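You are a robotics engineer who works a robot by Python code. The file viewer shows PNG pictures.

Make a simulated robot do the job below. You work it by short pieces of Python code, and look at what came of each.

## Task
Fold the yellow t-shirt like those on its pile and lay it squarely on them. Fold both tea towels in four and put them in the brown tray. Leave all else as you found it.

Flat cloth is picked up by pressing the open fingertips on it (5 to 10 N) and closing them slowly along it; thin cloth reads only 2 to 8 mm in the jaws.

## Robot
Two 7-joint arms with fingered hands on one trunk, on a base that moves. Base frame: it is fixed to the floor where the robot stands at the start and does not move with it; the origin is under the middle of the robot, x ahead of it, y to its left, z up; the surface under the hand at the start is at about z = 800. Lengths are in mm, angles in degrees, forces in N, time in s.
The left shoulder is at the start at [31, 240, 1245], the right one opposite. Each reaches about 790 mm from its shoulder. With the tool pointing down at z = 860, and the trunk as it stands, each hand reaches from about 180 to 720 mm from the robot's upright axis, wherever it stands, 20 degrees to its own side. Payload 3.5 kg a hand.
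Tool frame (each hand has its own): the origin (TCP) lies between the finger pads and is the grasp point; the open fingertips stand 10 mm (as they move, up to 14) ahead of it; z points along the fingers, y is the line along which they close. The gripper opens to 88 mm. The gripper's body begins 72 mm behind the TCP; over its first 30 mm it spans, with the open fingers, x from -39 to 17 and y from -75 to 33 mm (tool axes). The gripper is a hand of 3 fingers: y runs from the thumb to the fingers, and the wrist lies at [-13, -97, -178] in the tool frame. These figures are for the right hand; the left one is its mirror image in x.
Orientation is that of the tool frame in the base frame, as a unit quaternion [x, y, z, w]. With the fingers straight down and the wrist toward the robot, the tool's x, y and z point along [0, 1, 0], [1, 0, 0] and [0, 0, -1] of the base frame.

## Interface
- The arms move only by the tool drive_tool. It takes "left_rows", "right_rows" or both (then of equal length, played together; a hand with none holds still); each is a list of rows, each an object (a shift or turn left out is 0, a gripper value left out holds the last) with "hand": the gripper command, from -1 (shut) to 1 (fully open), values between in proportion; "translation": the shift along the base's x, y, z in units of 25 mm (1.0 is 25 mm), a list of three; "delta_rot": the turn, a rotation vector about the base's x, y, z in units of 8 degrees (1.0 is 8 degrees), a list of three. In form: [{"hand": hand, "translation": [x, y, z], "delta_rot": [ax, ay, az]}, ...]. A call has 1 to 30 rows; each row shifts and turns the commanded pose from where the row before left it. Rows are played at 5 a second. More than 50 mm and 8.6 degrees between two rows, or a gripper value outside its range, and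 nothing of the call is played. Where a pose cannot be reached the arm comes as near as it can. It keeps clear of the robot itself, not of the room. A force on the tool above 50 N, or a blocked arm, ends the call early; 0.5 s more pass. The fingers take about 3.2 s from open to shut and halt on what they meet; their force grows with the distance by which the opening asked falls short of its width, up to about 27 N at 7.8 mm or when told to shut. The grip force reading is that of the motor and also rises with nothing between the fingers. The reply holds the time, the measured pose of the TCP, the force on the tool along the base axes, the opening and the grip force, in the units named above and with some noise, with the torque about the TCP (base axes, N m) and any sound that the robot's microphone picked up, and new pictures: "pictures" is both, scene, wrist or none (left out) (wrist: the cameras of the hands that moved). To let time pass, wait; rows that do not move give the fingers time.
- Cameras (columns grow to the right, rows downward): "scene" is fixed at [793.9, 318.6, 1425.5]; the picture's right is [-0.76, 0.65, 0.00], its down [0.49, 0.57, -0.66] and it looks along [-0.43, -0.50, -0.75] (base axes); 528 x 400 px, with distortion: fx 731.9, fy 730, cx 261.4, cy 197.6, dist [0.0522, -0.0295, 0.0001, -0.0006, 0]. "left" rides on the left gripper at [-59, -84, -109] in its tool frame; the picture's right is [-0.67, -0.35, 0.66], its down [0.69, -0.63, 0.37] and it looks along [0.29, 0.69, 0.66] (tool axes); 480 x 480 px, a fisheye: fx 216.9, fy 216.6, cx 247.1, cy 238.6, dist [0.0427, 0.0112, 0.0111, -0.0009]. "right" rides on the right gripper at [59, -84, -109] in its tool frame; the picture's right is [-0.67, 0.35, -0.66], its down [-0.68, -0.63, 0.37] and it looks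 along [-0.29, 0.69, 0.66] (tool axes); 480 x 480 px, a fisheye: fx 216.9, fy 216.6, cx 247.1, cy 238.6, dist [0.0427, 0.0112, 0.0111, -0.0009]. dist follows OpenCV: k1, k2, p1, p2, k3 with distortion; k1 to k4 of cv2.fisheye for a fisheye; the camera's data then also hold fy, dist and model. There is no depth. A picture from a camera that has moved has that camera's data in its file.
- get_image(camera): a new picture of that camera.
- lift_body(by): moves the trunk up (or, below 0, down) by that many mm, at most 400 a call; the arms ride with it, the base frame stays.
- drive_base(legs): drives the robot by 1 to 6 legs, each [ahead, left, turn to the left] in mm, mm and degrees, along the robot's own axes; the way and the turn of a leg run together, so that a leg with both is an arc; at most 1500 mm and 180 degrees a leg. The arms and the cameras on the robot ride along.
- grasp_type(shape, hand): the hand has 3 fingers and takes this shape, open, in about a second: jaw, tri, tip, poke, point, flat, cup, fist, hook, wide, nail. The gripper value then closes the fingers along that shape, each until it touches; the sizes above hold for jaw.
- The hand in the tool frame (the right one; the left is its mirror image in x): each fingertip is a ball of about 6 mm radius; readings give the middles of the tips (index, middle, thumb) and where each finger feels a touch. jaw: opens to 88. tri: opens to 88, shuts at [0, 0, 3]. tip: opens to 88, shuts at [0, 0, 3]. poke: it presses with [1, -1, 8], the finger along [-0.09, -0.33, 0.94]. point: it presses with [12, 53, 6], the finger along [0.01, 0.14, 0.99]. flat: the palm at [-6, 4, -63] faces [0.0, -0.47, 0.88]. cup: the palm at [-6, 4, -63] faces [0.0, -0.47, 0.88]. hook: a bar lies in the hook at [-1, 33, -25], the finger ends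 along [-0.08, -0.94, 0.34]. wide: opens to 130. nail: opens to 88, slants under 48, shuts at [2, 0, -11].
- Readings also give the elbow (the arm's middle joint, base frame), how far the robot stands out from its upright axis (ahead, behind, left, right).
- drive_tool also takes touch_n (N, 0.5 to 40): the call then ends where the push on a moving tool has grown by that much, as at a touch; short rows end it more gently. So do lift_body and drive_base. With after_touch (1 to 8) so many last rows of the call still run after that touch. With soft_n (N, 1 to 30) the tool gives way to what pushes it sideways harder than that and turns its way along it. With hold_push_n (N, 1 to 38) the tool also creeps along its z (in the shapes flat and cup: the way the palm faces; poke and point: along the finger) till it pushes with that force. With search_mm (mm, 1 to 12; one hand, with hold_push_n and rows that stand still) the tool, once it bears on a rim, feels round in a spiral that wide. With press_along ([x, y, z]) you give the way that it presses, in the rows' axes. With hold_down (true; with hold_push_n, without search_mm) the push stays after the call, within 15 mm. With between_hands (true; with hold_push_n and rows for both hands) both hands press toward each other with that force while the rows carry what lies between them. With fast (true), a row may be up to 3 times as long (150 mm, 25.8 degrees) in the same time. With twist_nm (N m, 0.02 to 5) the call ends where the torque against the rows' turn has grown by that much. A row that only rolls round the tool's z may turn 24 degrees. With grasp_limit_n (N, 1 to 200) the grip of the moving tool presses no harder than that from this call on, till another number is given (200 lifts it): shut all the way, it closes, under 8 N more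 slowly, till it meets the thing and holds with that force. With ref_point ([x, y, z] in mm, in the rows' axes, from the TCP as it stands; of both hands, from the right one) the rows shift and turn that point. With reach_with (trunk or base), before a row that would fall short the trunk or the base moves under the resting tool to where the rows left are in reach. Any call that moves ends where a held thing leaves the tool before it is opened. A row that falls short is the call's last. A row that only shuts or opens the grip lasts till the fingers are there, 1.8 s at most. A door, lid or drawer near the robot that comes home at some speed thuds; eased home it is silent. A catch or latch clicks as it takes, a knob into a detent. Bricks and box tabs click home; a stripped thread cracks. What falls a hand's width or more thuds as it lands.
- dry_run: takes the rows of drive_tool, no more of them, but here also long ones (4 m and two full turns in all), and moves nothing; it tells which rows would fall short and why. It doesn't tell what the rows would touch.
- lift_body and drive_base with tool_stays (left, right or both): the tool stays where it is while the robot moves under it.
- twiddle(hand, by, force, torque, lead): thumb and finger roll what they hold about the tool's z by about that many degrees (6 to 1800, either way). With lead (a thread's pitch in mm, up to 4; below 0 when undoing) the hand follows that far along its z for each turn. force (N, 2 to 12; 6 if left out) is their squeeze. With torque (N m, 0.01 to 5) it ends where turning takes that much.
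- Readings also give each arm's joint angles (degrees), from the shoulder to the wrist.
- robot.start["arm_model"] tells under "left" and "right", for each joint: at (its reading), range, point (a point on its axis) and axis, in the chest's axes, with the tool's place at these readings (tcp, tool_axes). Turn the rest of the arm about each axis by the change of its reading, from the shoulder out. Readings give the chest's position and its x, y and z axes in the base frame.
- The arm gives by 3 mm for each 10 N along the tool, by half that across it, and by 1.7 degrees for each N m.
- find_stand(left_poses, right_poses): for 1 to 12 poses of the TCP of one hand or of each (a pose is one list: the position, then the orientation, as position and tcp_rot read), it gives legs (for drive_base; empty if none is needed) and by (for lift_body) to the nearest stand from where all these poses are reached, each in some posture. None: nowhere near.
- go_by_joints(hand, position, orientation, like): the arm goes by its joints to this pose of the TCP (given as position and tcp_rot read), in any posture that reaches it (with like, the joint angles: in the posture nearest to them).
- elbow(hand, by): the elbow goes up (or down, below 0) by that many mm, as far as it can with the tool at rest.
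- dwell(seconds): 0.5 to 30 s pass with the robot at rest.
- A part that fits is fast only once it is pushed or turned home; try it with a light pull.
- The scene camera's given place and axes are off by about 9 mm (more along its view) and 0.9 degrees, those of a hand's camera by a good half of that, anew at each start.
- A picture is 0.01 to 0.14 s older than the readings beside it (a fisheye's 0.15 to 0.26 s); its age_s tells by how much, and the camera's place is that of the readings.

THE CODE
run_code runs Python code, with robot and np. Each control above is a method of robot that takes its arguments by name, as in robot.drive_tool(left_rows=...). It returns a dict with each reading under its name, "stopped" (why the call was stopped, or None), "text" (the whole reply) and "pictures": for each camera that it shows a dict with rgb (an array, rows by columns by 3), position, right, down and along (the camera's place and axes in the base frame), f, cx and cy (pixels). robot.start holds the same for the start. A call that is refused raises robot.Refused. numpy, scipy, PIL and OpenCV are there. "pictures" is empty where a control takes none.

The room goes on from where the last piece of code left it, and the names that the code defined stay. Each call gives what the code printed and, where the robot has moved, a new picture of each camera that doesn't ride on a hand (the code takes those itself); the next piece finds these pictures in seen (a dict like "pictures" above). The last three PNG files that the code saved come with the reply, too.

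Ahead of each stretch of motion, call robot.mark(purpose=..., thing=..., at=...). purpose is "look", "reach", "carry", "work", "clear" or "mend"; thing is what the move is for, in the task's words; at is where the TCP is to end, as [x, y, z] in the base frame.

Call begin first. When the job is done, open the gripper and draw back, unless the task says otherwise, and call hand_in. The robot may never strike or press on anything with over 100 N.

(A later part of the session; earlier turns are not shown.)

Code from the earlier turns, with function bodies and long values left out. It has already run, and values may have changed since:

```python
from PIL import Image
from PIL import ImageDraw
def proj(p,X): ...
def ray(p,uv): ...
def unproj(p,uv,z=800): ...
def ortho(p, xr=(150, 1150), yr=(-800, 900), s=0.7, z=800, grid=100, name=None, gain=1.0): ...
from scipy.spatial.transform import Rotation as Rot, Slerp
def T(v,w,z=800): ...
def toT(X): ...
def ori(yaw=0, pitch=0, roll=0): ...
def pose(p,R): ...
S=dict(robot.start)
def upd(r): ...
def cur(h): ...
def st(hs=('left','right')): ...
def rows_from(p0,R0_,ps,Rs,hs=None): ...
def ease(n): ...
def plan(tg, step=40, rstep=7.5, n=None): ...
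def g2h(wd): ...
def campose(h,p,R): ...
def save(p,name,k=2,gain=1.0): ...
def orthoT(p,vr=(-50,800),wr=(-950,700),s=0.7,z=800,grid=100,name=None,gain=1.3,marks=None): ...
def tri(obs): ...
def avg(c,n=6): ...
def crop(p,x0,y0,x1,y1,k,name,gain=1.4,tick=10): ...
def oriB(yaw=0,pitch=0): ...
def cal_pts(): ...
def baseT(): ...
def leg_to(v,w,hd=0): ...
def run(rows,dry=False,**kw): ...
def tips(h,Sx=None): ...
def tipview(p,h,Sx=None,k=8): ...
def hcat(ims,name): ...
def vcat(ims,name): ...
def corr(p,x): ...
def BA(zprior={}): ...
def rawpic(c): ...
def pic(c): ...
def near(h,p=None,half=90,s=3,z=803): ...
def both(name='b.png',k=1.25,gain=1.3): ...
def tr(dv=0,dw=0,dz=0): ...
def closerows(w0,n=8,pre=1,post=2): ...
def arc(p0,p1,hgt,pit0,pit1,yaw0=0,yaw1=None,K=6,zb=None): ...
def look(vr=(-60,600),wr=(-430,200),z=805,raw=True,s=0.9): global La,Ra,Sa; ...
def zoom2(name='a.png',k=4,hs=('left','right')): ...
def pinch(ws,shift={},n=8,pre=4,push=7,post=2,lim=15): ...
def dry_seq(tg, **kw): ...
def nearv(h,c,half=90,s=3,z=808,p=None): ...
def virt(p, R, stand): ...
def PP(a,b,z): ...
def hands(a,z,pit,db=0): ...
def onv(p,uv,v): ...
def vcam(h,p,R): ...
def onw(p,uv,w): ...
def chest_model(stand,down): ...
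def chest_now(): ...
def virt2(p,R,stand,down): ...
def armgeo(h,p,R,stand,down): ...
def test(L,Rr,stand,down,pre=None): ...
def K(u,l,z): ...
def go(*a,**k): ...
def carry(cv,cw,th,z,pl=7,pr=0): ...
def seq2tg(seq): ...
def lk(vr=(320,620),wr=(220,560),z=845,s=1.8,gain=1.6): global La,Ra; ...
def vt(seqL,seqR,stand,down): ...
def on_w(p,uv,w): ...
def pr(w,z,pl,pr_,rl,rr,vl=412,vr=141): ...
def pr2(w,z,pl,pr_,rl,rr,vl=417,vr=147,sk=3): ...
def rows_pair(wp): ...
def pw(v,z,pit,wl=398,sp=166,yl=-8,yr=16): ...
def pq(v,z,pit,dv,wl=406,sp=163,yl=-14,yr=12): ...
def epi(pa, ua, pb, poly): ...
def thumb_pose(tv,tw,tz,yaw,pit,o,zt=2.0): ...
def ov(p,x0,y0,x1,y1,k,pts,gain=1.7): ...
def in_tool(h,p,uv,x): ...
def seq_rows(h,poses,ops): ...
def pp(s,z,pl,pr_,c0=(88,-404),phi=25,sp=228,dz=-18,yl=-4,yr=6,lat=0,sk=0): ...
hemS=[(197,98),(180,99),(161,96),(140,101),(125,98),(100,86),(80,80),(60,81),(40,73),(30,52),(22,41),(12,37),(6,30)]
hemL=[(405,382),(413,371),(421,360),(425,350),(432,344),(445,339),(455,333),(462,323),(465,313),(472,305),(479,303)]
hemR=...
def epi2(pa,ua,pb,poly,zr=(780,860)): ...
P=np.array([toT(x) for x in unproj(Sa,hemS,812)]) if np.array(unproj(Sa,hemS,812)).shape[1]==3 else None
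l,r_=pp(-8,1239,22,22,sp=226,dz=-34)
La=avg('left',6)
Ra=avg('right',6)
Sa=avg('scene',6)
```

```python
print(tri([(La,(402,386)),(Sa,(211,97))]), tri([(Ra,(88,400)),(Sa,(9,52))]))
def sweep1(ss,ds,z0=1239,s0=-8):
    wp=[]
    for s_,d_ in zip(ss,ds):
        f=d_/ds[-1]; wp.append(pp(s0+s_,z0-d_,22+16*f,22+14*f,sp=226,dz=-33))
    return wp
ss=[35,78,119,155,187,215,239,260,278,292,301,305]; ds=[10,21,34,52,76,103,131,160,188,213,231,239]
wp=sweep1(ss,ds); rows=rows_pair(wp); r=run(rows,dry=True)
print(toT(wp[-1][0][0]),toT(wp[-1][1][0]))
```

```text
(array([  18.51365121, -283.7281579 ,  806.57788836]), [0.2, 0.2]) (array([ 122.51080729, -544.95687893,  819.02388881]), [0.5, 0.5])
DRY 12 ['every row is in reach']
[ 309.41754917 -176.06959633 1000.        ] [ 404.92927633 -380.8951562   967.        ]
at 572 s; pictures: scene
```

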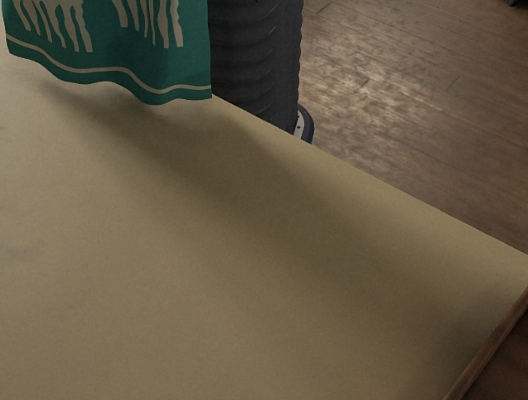

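```python
ds=[8,18,31,49,73,100,128,157,185,211,229,237]
wp=sweep1(ss,ds); rows=rows_pair(wp)
robot.mark(purpose='work',thing='teal tea towel',at=[float(a) for a in wp[-1][0][0]])
run(rows); st()
look(vr=(0,460),wr=(-600,-100),z=803,s=1.4)
```

```text
left T [ 309.4 -176.  1002.4] base [ 642.8 -106.  1002.4] F [-1.5, -6.1, -1.2] w 0.8 gf 15.2 J [65.0, 21.6, -41.4, 51.5, 5.2, -37.7, 69.9] elbT [-159. -222. 1094.]
right T [ 404.5 -381.3  968.7] base [ 779.4 -286.4  968.7] F [-1.4, 1.9, 1.8] w 3.1 gf 14.8 J [72.6, 24.3, -66.8, 44.5, 7.7, -30.7, 90.0] elbT [  79. -709. 1124.]
stopped: None | clock 575.0 | base [101.2, -664.9, 36.8] | chest [97.0, -665.5, 1209.5] [-285.0, 170.0]
at 575 s; pictures: scene, a.png, c.png, b.png
```

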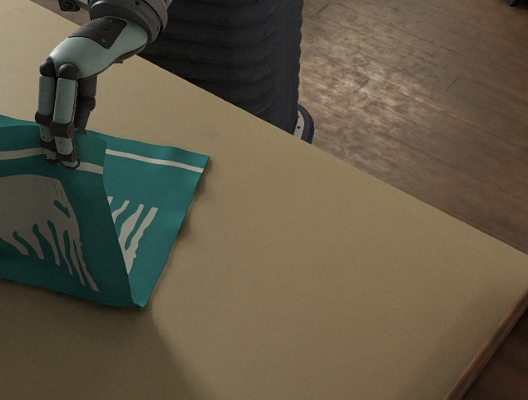

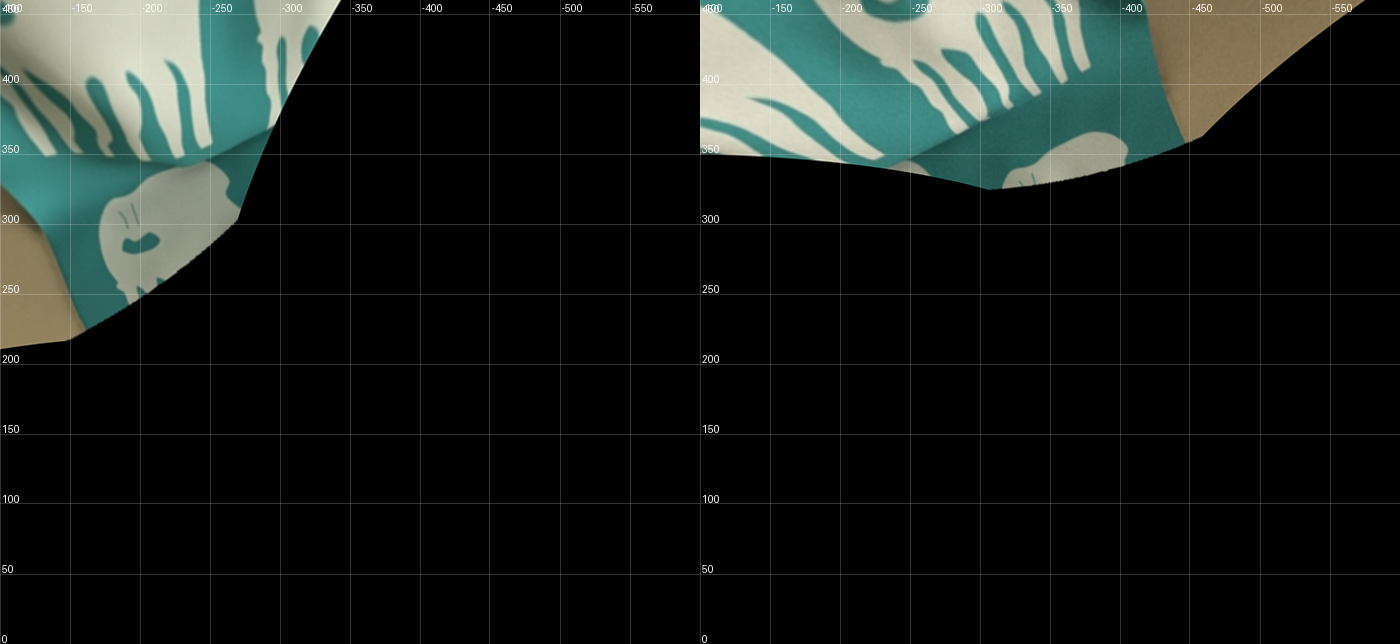

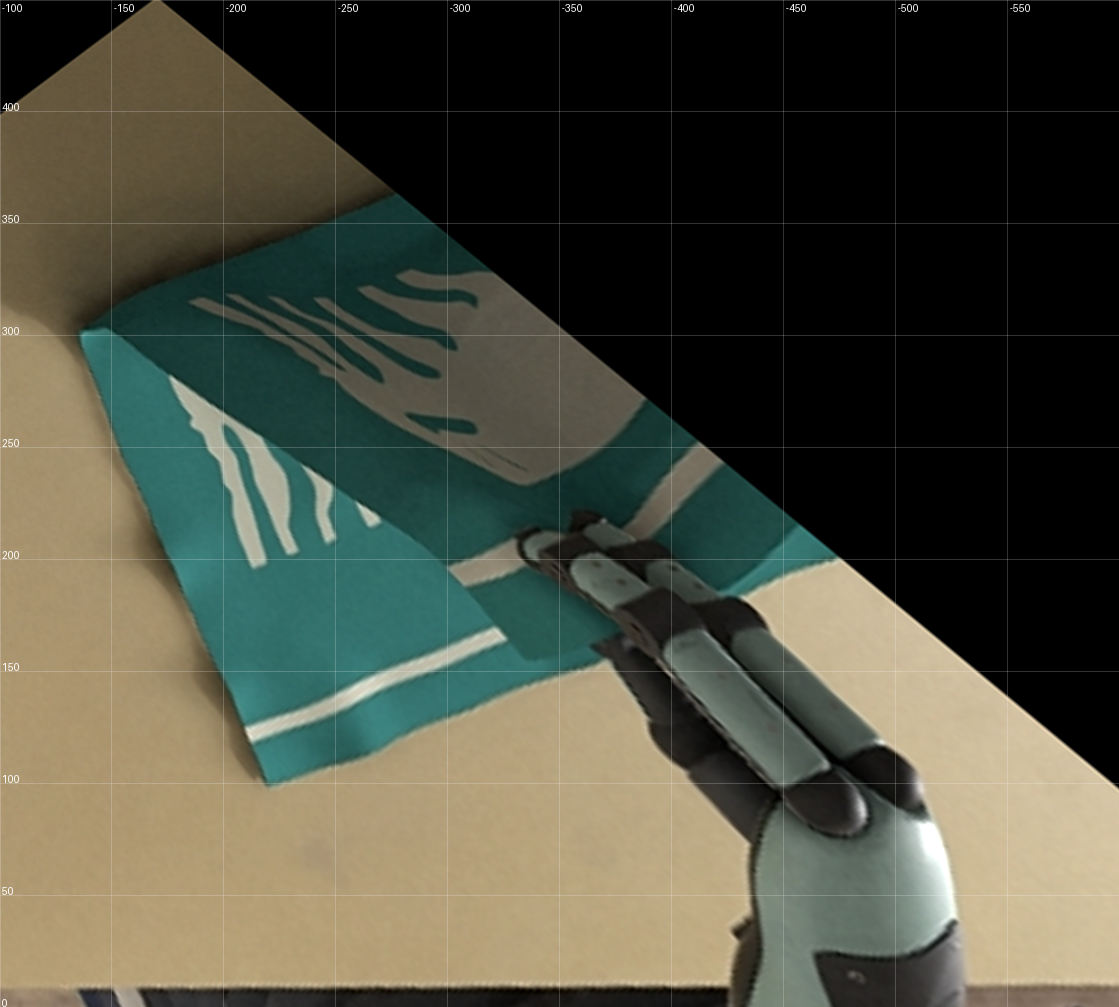

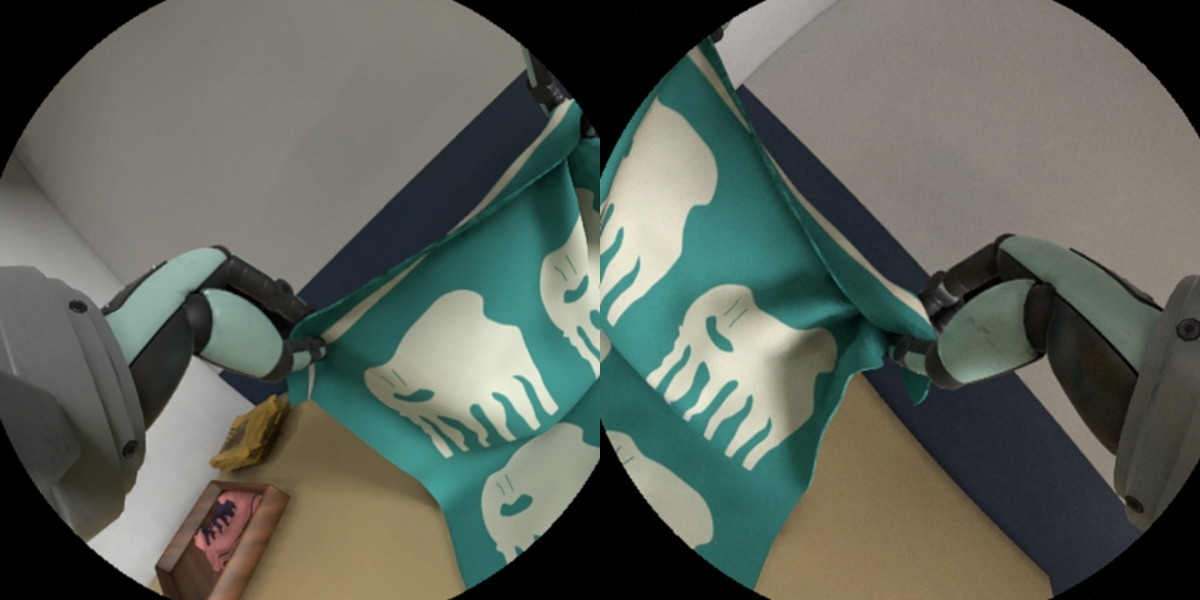

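```python
PH=22.0; dd=np.array([np.cos(np.radians(PH)),np.sin(np.radians(PH))]); nn=np.array([-dd[1],dd[0]]); C0=np.array([99.,-220.])
def AB(a,b,z): x=C0+dd*a-nn*b; return T(x[0],x[1],z)
def toAB(X): t=toT(X); return np.array([(t[:2]-C0)@dd,-(t[:2]-C0)@nn,t[2]])
wl=[(AB(182,37,997),ori(20,36)),(AB(124,36,966),ori(20,33)),(AB(72,36,911),ori(20,30)),(AB(42,35,856),ori(20,27))]
wr=[(AB(194,264,964),ori(29,30)),(AB(143,263,938),ori(27,22)),(AB(99,262,893),ori(26,13)),(AB(74,261,848),ori(25,7))]
robot.mark(purpose='work',thing='teal tea towel',at=[float(a) for a in AB(30,35,818)])
go({'left':wl,'right':wr},step=20)
st()
look(vr=(40,440),wr=(-560,-110),z=804,s=1.55)
```

```text
DRY 12 ['every row is in reach']
left T [ 150.2 -236.7  856. ] base [ 500.2 -199.3  856. ] F [-1.4, -4.2, -1.5] w 0.8 gf 15.2 J [35.7, 29.3, -43.6, 88.5, 3.8, -56.2, 77.9] elbT [-287. -196.  988.]
right T [ 266.  -434.1  847.8] base [ 655.4 -367.5  847.8] F [-1.7, 1.1, 0.3] w 3.1 gf 14.4 J [63.5, 30.7, -70.1, 72.1, 43.2, -65.0, 88.8] elbT [  77. -761. 1089.]
stopped: None | clock 578.7 | base [101.2, -664.9, 36.8] | chest [96.2, -665.9, 1208.5] [-285.0, 170.0]
at 579 s; pictures: scene, a.png, c.png, b.png
```

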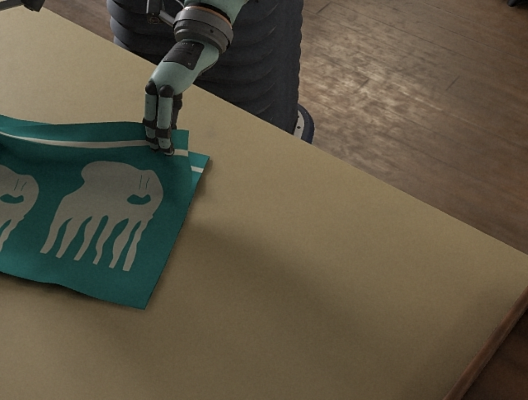

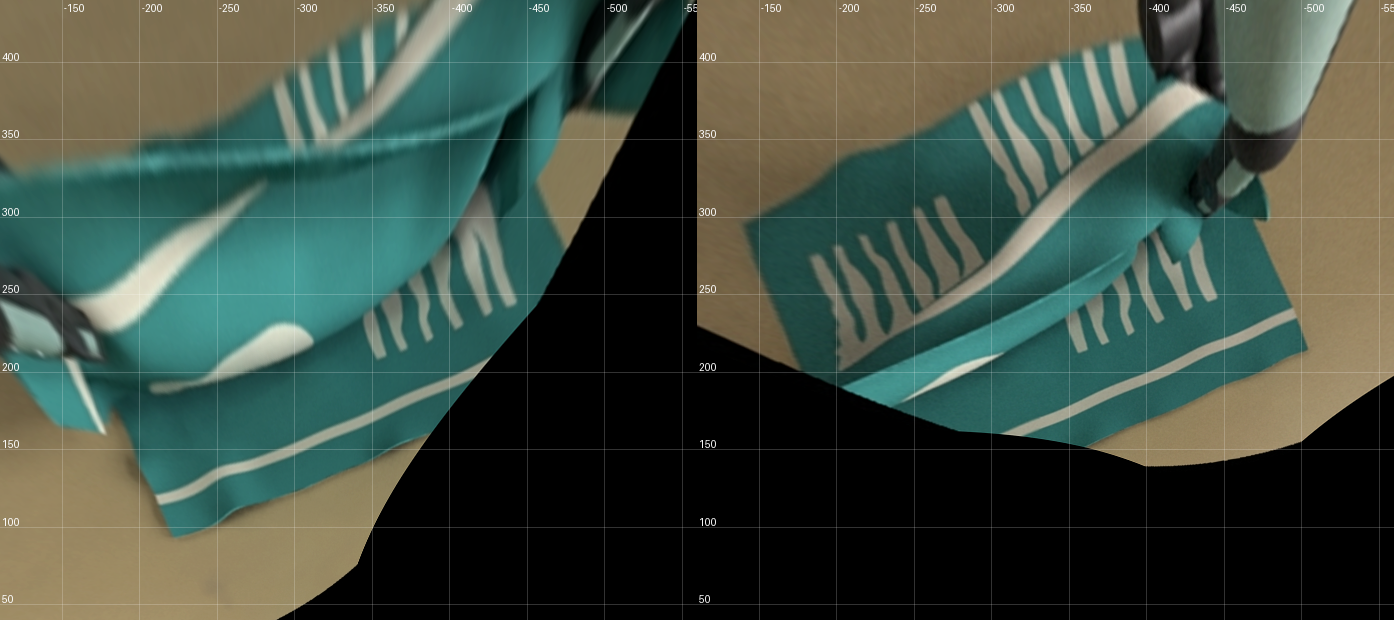

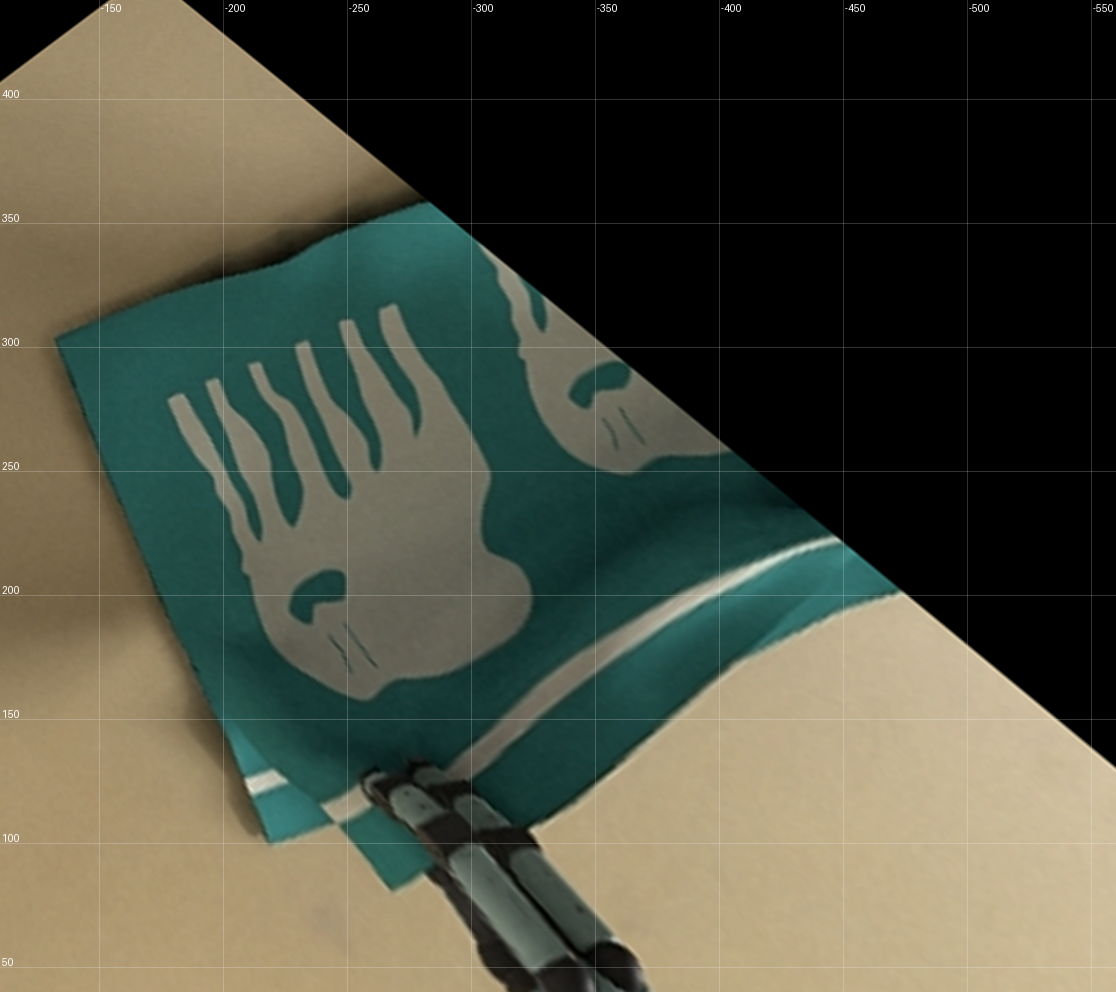

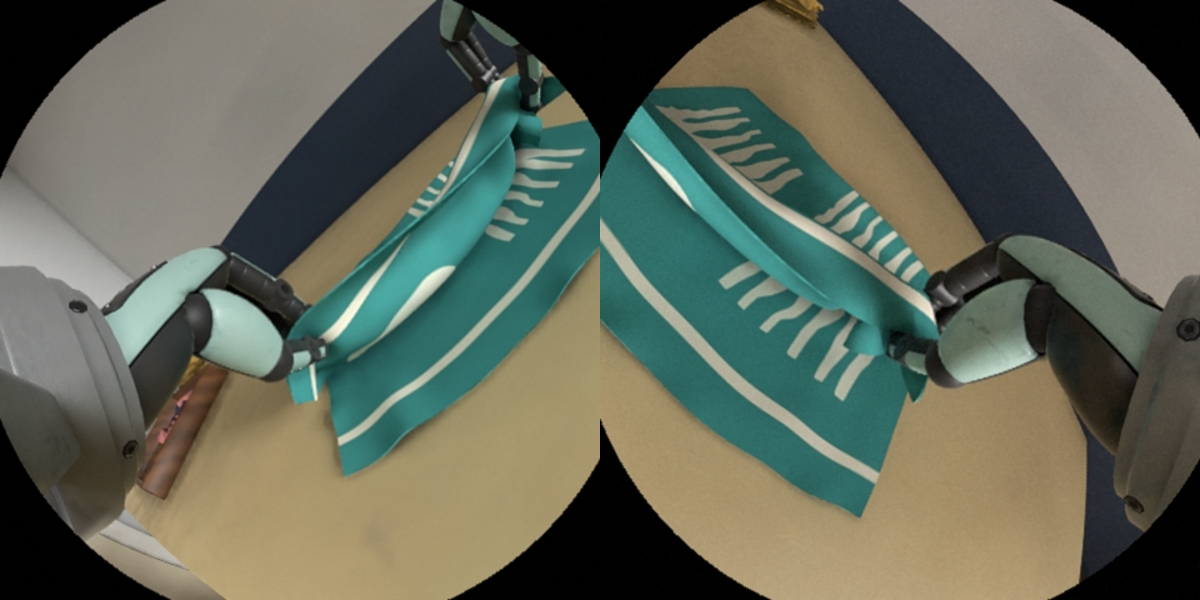

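```python
La=avg('left',10);Ra=avg('right',10)
hcat([ov(Ra,160,210,290,340,6,[],2.2),ov(La,375,35,480,150,7,[],2.2)],'a.png')
print(toAB(La['position']),toAB(Ra['position']))
```

```text
[-91.06507024  90.29366259 916.02654678] [-18.66620905 209.82524024 940.45011581]
at 579 s; pictures: a.png
```

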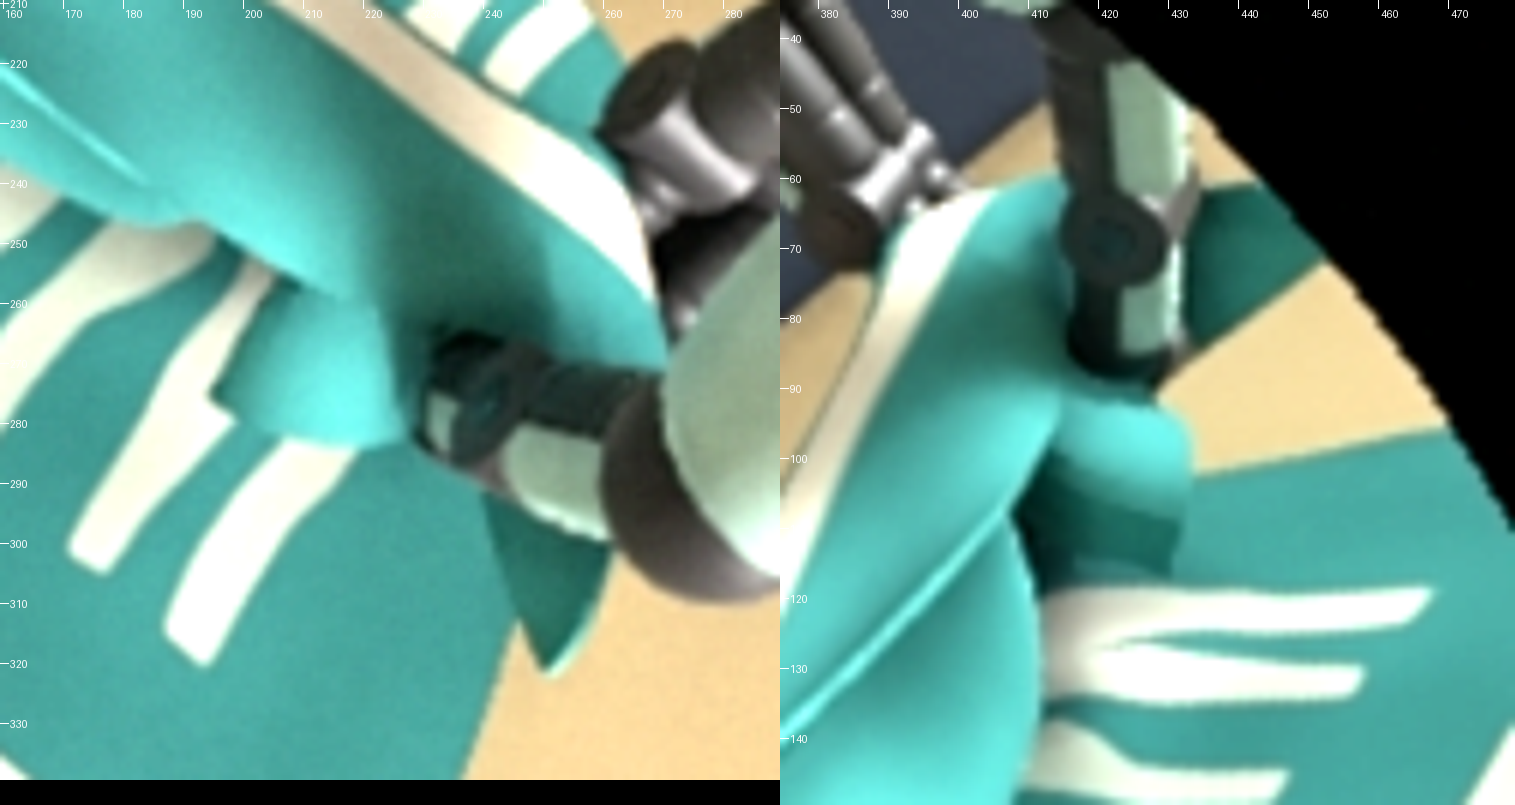

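```python
def triAB(a,b):
    X,e=tri([(La,a),(Ra,b)]); return toAB(T(*X)).round(0),e
print('touch',triAB((430,117),(195,276)))
print('bulge',triAB((433,98),(215,284)),triAB((428,92),(226,283)))
print('corner',triAB((452,72),(251,322)),triAB((455,68),(251,322)))
print('legs',triAB((467,119),(193,320)),triAB((458,130),(176,305)))
print([toAB(x).round(0) for x in tips('right')],[toAB(x).round(0) for x in tips('left')])
for uv in [(208,413),(242,314)]: print(toAB(unproj(Ra,[uv],802)[0]).round(0))
def orthoAB(p,ar=(-40,280),br=(-40,350),s=1.8,z=804,gain=1.7,marks=(),grid=20):
    H_,W_=int((ar[1]-ar[0])*s),int((br[1]-br[0])*s)
    a=ar[1]-(np.arange(H_)+.5)/s; b=br[0]+(np.arange(W_)+.5)/s
    A,B=np.meshgrid(a,b,indexing='ij'); o=AB(0,0,z); ea=AB(1,0,z)-o; eb=AB(0,1,z)-o
    X=o+A.reshape(-1,1)*ea+B.reshape(-1,1)*eb
    uv=np.array(proj(p,X))[:,:2].astype(np.float32)
    import cv2
    im=cv2.remap(p['rgb'],uv[:,0].reshape(H_,W_),uv[:,1].reshape(H_,W_),cv2.INTER_CUBIC)
    I=Image.fromarray(np.clip(im*gain,0,255).astype(np.uint8));D=ImageDraw.Draw(I,'RGBA')
    for x in range(-(-br[0]//grid)*grid,br[1],grid): c=(x-br[0])*s;D.line([(c,0),(c,H_)],fill=(255,255,255,50));D.text((c+2,0),str(x),fill='white')
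    for y in range(-(-ar[0]//grid)*grid,ar[1],grid): c=(ar[1]-y)*s;D.line([(0,c),(W_,c)],fill=(255,255,255,50));D.text((0,c-10),str(y),fill='white')
    for m in marks:
        q=toAB(m);cx,cy=(q[1]-br[0])*s,(ar[1]-q[0])*s;D.ellipse([cx-4,cy-4,cx+4,cy+4],outline='red')
    return I
hcat([orthoAB(La),orthoAB(Ra)],'a.png')
```

```text
touch (array([ 72., 242., 822.]), [0.9, 0.9])
bulge (array([ 68., 253., 834.]), [0.4, 0.4]) (array([ 72., 257., 839.]), [1.4, 1.4])
corner (array([ 62., 287., 839.]), [1.6, 1.6]) (array([ 57., 285., 843.]), [0.1, 0.1])
legs (array([ 55., 265., 801.]), [0.2, 0.2]) (array([ 55., 248., 802.]), [0.1, 0.1])
[array([ 80., 255., 845.]), array([ 80., 271., 846.]), array([ 72., 260., 847.])] [array([ 45.,  43., 855.]), array([ 47.,  25., 856.]), array([ 38.,  34., 853.])]
[  2. 308. 802.]
[ 90. 303. 802.]
at 579 s; pictures: a.png
```

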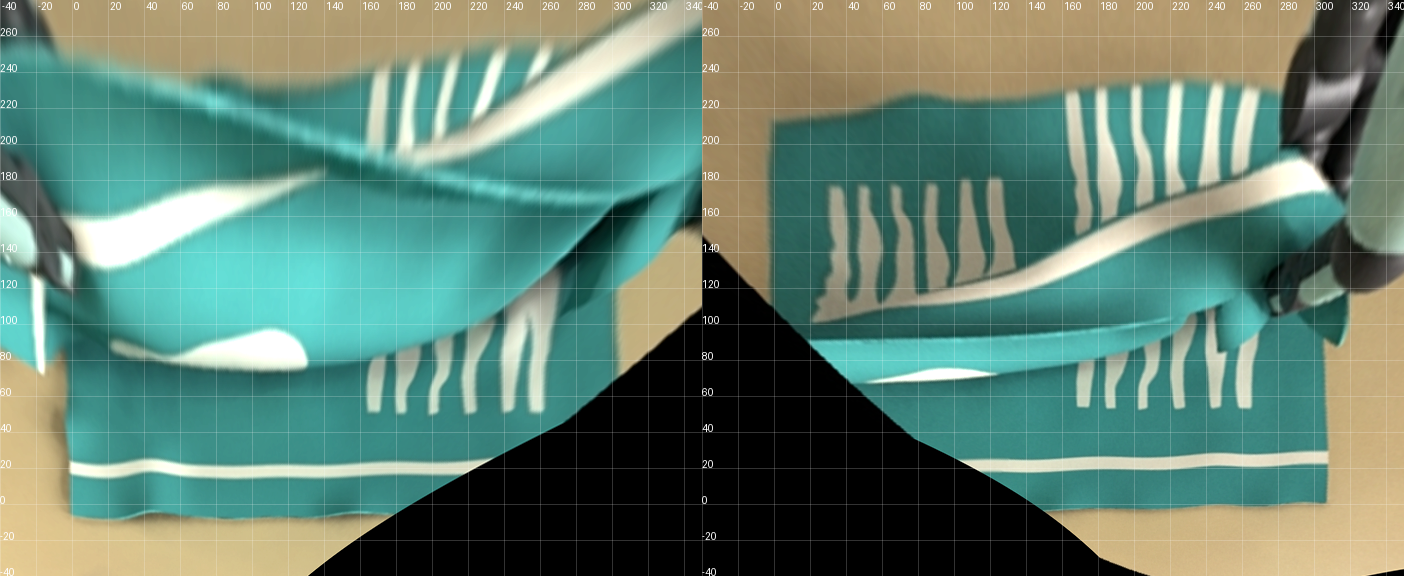

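```python
go({'left':[(AB(26,34,834),ori(20,28)),(AB(17,34,818),ori(21,30))],'right':[(AB(60,263,836),ori(25,6)),(AB(50,266,826),ori(25,5))]},step=12)
st()
robot.mark(purpose='clear',thing='teal tea towel',at=[float(a) for a in AB(-25,30,870)])
ops=[7,13,19,25,31,37,43]
def tpAB(a,b,z,yaw,pit,o): t=toT(AB(a,b,z)); return thumb_pose(t[0],t[1],z,yaw,pit,o,1.5)
Lp=[tpAB(a,34,z,21,30,o) for (a,z),o in zip([(9,812),(6,812),(2,812),(-3,812),(-9,812),(-16,812.5),(-23,814)],ops)]
Rp=[(AB(50-d,266,826+e),ori(25,5)) for d,e in [(0,0),(1,0),(2,0),(3,0),(4,0),(5,1),(6,3)]]
run({'left':seq_rows('left',Lp,ops),'right':seq_rows('right',Rp,ops)}); st()
look(vr=(40,440),wr=(-560,-110),z=804,s=1.55)
hcat([orthoAB(La,marks=tips('left')),orthoAB(Ra,marks=tips('right'))],'a.png')
```

```text
DRY 4 ['every row is in reach']
left T [ 128.3 -245.5  817.4] base [ 480.6 -212.5  817.4] F [-3.1, -6.0, -0.5] w 0.8 gf 15.3 J [29.7, 27.2, -44.7, 86.9, -10.4, -52.1, 84.6] elbT [-311. -213.  967.]
right T [ 244.6 -448.5  826.1] base [ 637.5 -386.1  826.1] F [-1.4, 0.7, 2.3] w 3.1 gf 14.7 J [60.4, 31.9, -70.4, 75.7, 42.6, -66.4, 90.5] elbT [  73. -774. 1077.]
stopped: None | clock 579.9 | base [101.2, -664.9, 36.8] | chest [95.9, -666.4, 1209.3] [-285.0, 170.0]
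left T [ 112.4 -251.2  829.6] base [ 466.3 -221.5  829.6] F [-1.3, -4.0, -3.7] w 41.7 gf 0.1 J [27.2, 28.6, -43.7, 93.1, -8.4, -55.3, 83.5] elbT [-327. -209.  964.]
right T [ 239.7 -450.1  829.1] base [ 633.1 -388.7  829.1] F [0.1, -0.6, -0.8] w 40.5 gf 0.1 J [60.0, 32.5, -70.2, 77.6, 42.7, -67.8, 91.4] elbT [  73. -778. 1077.]
stopped: None | clock 581.8 | base [101.2, -664.9, 36.8] | chest [95.7, -666.3, 1209.3] [-285.0, 170.0]
at 582 s; pictures: scene, c.png, b.png, a.png
```

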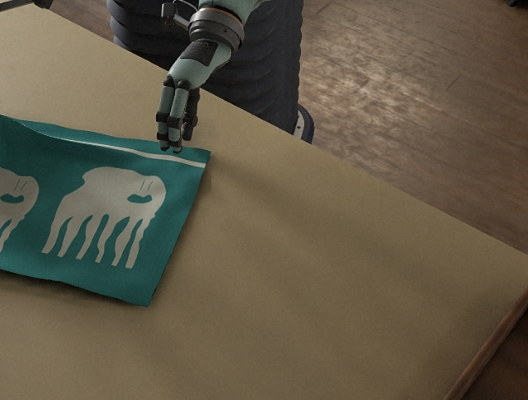

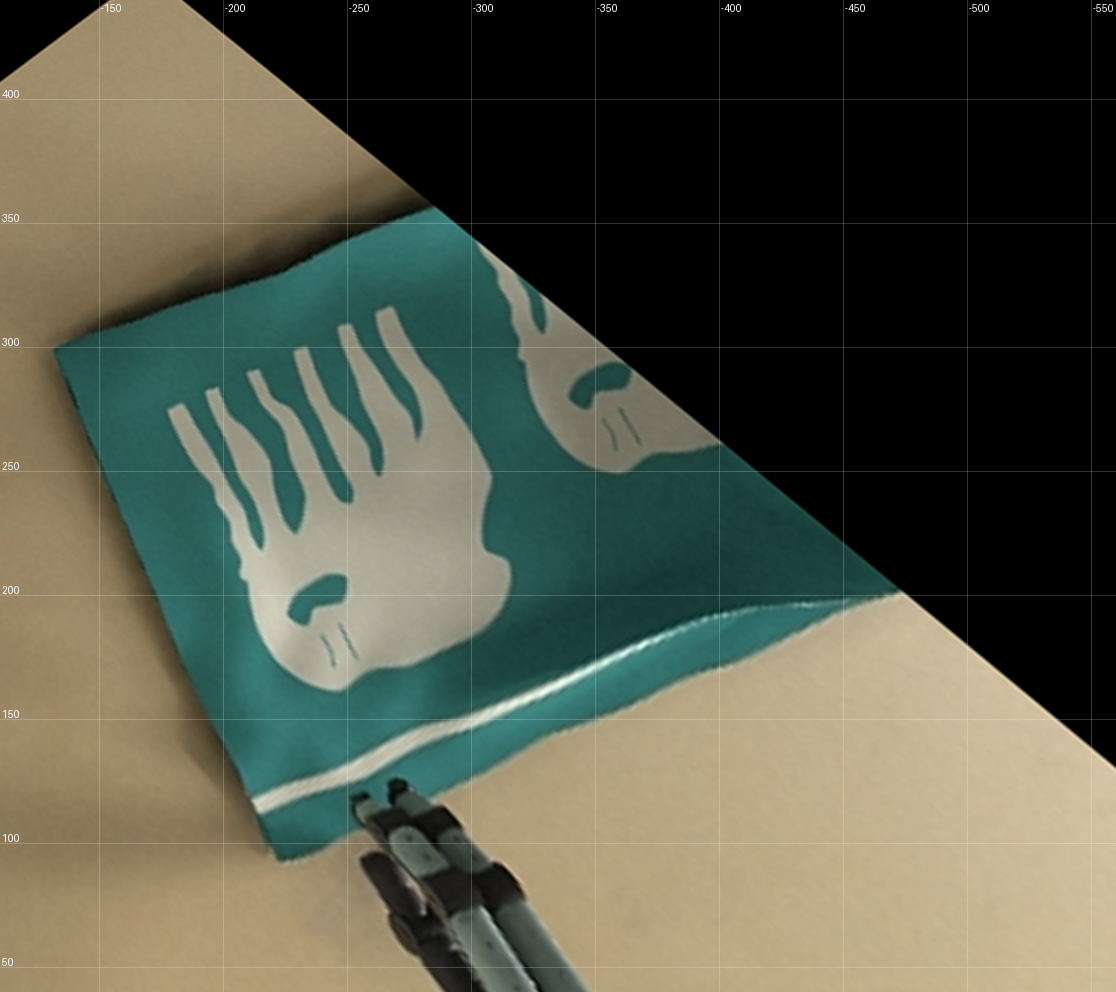

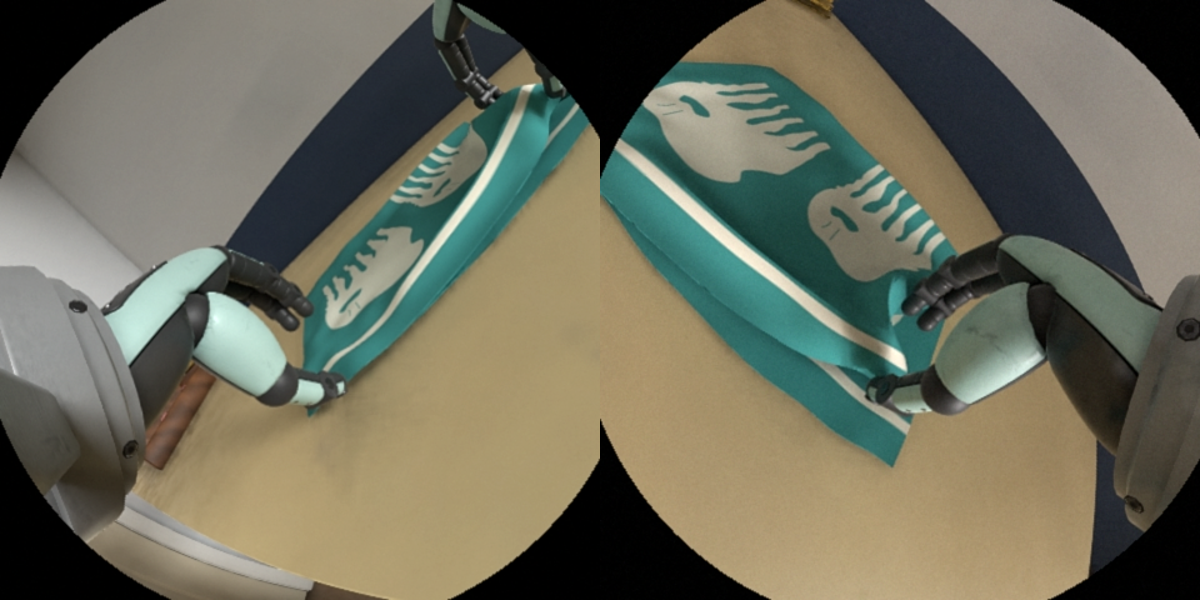

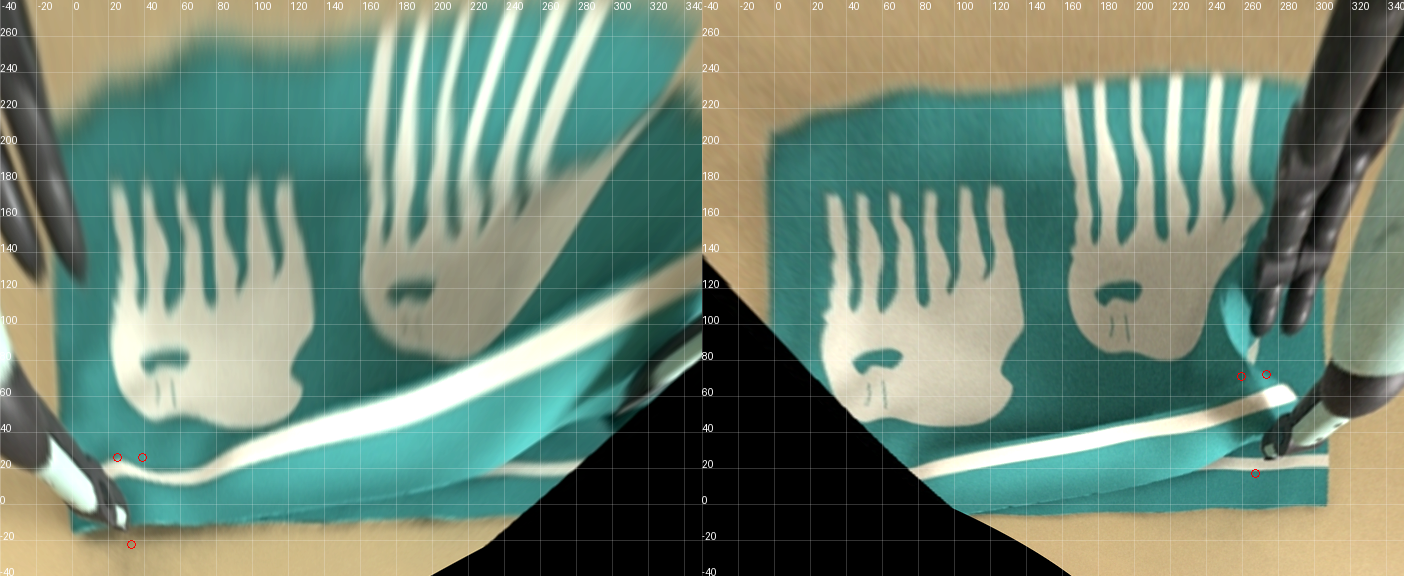

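```python
La=avg('left',10);Ra=avg('right',10)
hcat([ov(Ra,150,170,310,385,4,[],2.0),ov(La,350,20,480,150,6,[],2.2)],'a.png')
```

```text
at 582 s; pictures: a.png
```

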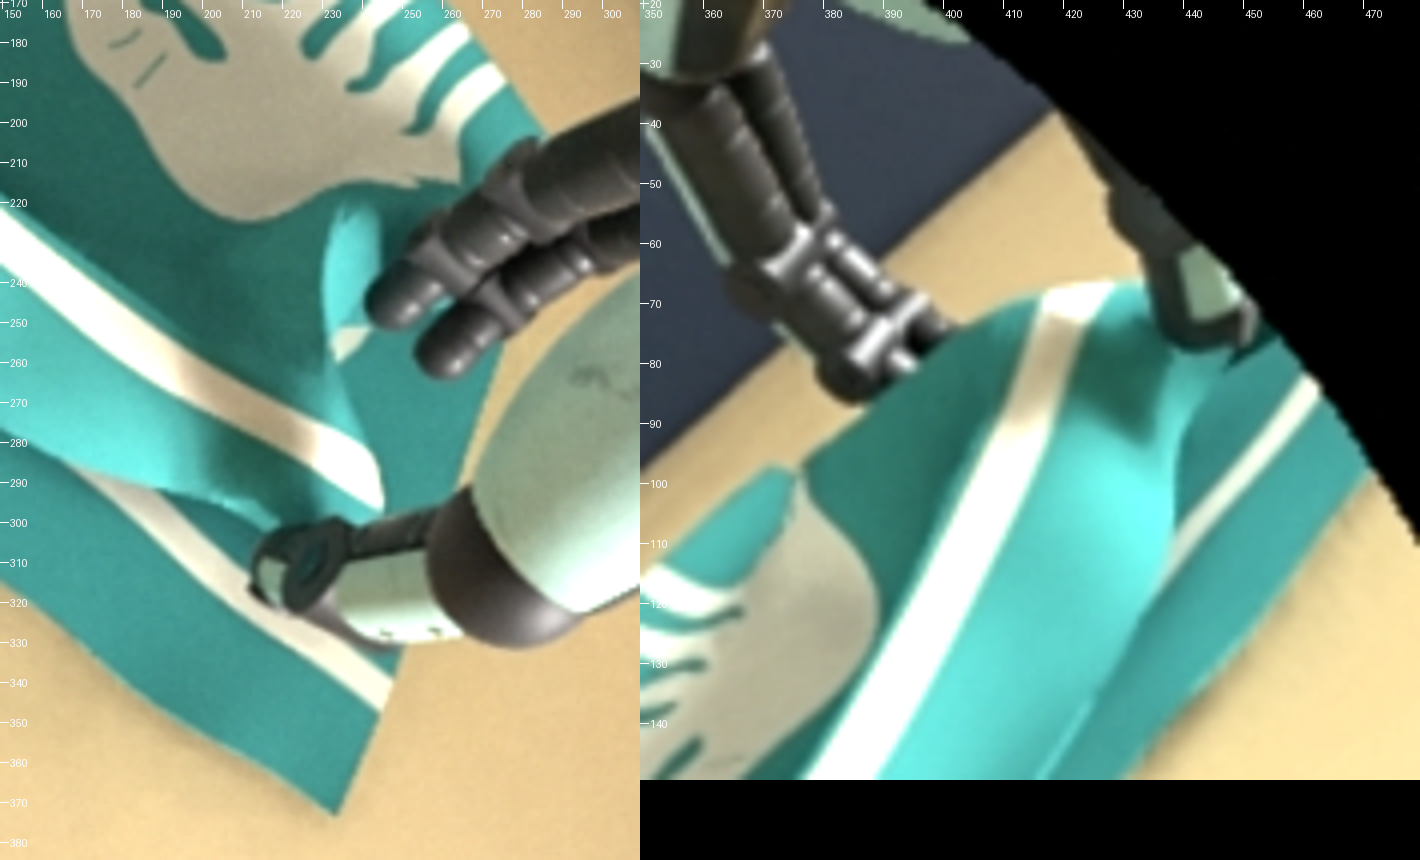

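```python
def side(z,pit,b=20,al=185,ar=20,yl=-9,yr=14): return (AB(al,b,z),ori(PH-90+yl,pit)),(AB(ar,b,z),ori(PH-90+yr,pit))
seq=[side(860,0),side(812,0),side(900,8,b=50),side(1020,14,b=80),side(1140,18,b=70)]
for stand in [(-260,40,-30),(-240,40,-38),(-250,0,-25),(-230,100,-40)]:
    print(stand); vt([a for a,b in seq],[b for a,b in seq],stand,40)
print({k:v for k,v in S.items() if 'stand' in k or 'out' in k})
```

```text
(-260, 40, -30)
  left [504, 522, 504, 498, 486]
  right [434, 454, 422, 400, 397]
['every row is in reach']
(-240, 40, -38)
  left [458, 477, 456, 449, 437]
  right [443, 463, 432, 411, 408]
['every row is in reach']
(-250, 0, -25)
  left [494, 512, 493, 487, 476]
  right [412, 433, 399, 374, 373]
['every row is in reach']
(-230, 100, -40)
  left [481, 500, 481, 475, 462]
  right [443, 463, 433, 415, 409]
['every row is in reach']
{'stands out': [650.0, 260.0, 430.0, 400.0], "left joints allow a turn about the tool's z of": [320.0, -60.0], 'left hand out of reach, approached as far as the arm can': "row 10 (row 10: the arm would meet the robot's body; short by 21.0 mm and 2.0 degrees)", "right joints allow a turn about the tool's z of": [80.0, -40.0]}
at 582 s; pictures: scene
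```

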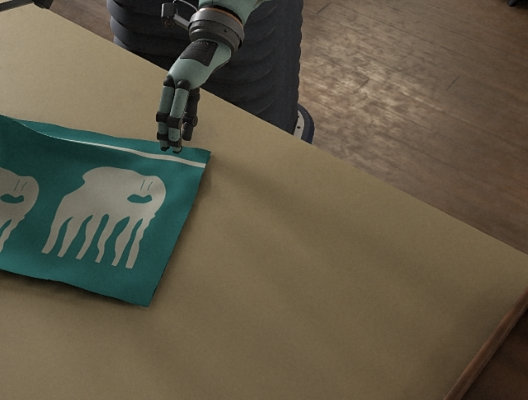

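```python
stand=(-270,30,-30); b0=baseT()
def at_now(pose,stand,b0):
    t=toT(pose[0]); dh=b0[2]-stand[2]; c,s=np.cos(np.radians(dh)),np.sin(np.radians(dh)); x,y=t[0]-stand[0],t[1]-stand[1]
    return (T(b0[0]+c*x-s*y,b0[1]+s*x+c*y,t[2]),Rot.from_euler('z',dh,degrees=True)*pose[1])
l,r_=side(895,2,b=12)
ln,rn=at_now(l,stand,b0),at_now(r_,stand,b0); print(toT(ln[0]),toT(rn[0]))
robot.mark(purpose='reach',thing='teal tea towel',at=[float(a) for a in AB(185,20,812)])
go({'left':[(AB(-3,35,858),ori(16,25)),ln],'right':[(AB(40,264,868),ori(22,4)),rn]},grip={'left':43,'right':43},step=26)
upd(robot.drive_base(legs=[leg_to(*stand)])); print(baseT()); st()
La=avg('left',6);Ra=avg('right',6);Sa=avg('scene',6)
mk=list(tips('left'))+list(tips('right'))
hcat([orthoAB(La,marks=mk),orthoAB(Ra,marks=mk)],'a.png'); both(gain=1.6)
```

```text
[ 133.85240085 -274.32809224  895.        ] [  95.33391581 -434.7691291   895.        ]
DRY 9 ['every row is in reach']
(np.float64(-281.9714149579674), np.float64(33.33363386433864), np.float64(-28.8))
left T [ 268.6 -154.6  895.7] base [598.4 -93.8 895.7] F [-0.4, -0.9, -0.2] w 42.9 gf 0.1 J [64.1, 44.7, -66.5, 82.5, 84.3, -48.9, 16.3] elbT [ 169.  220. 1125.]
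right T [ 116.2 -218.8  894.9] base [ 463.1 -189.   894.9] F [0.0, 1.2, 1.0] w 41.2 gf 0.0 J [57.8, 21.0, -64.1, 100.1, 68.0, -134.2, 147.3] elbT [-149. -355. 1050.]
stopped: None | clock 588.9 | base [20.4, -27.5, -16.5] | chest [19.8, -27.6, 1209.5] [-285.0, 169.0]
at 589 s; pictures: scene, a.png, b.png
```

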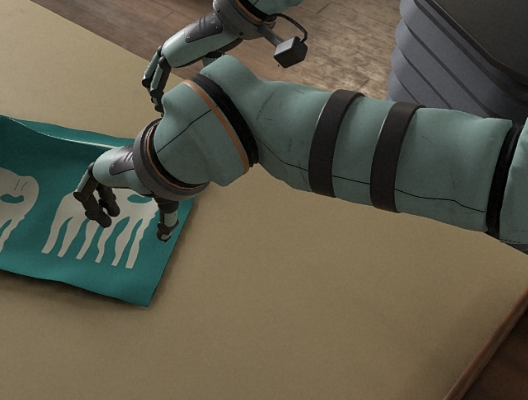

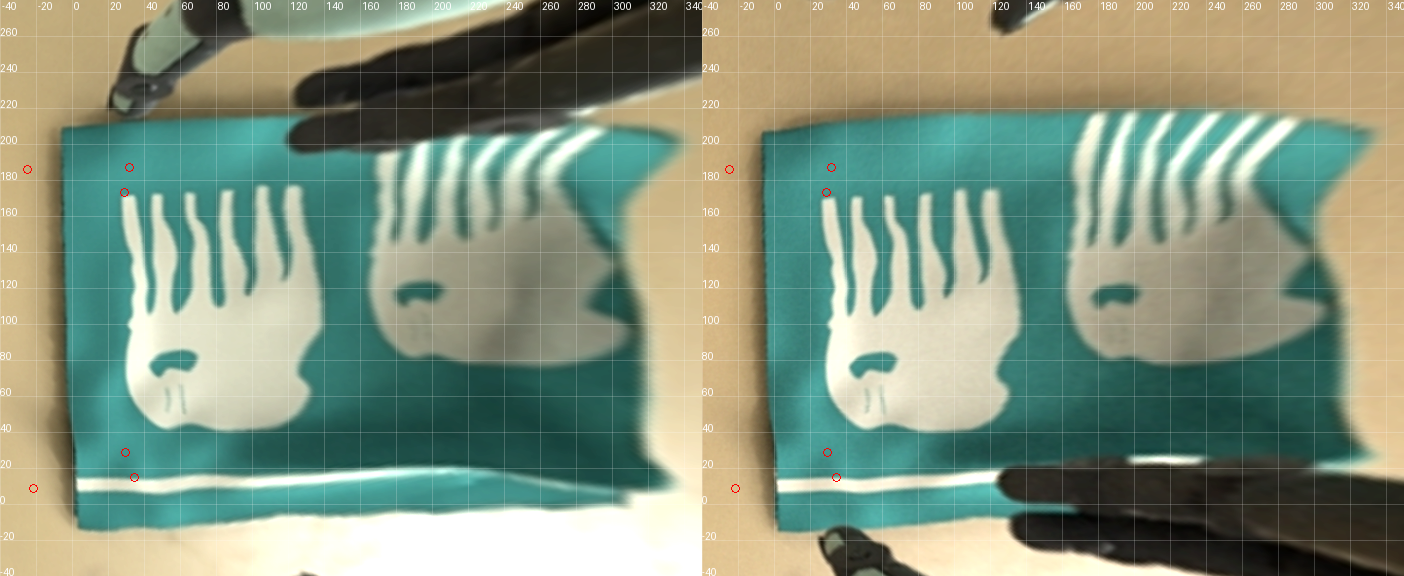

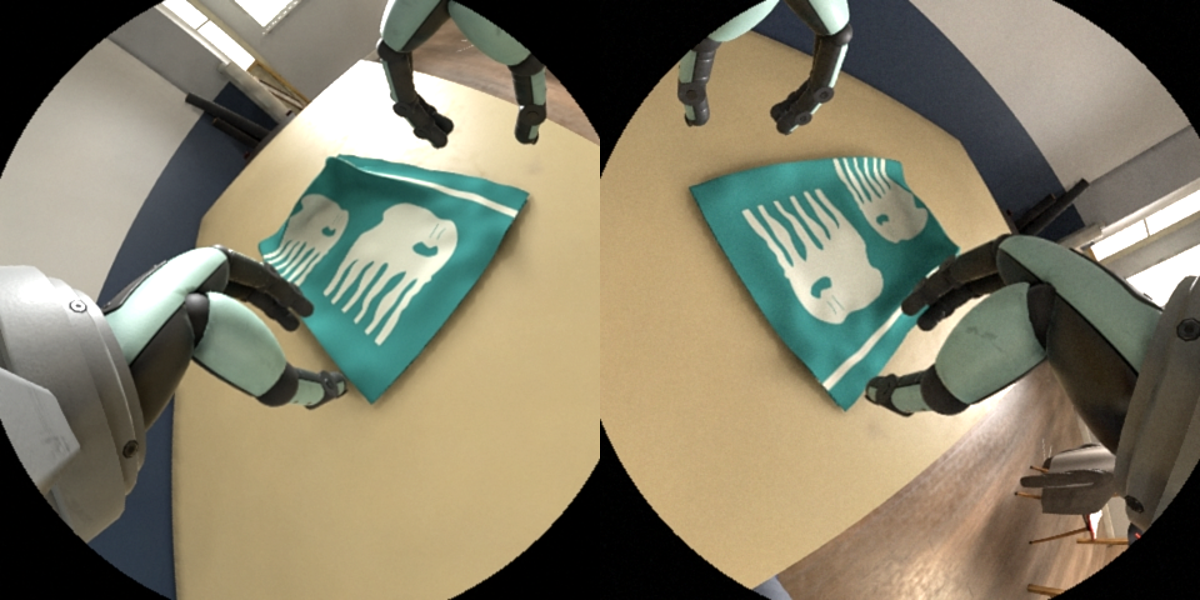

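```python
La=avg('left',12);Ra=avg('right',12)
hcat([orthoAB(La,ar=(140,230),br=(-30,70),s=7,z=804,grid=10,gain=1.8),orthoAB(Ra,ar=(-30,60),br=(-30,70),s=7,z=804,grid=10,gain=1.8)],'a.png')
hcat([ov(La,260,240,360,335,6,[],2.0),ov(Ra,140,250,230,345,6,[],2.2),ov(La,380,135,440,215,6,[],2.0)],'b.png')
print('fold corner',triAB((298,323),(72,149)),'hem corner',triAB((423,155),(195,329)))
print(toAB(La['position']),toAB(Ra['position']))
```

```text
fold corner (array([209.,  -4., 800.]), [0.7, 0.7]) hem corner (array([-16.,   5., 799.]), [0.8, 0.8])
[ 134.63740472  -95.135623   1005.31880863] [ 49.01357071 -87.83358466 995.39763209]
at 589 s; pictures: a.png, b.png
```

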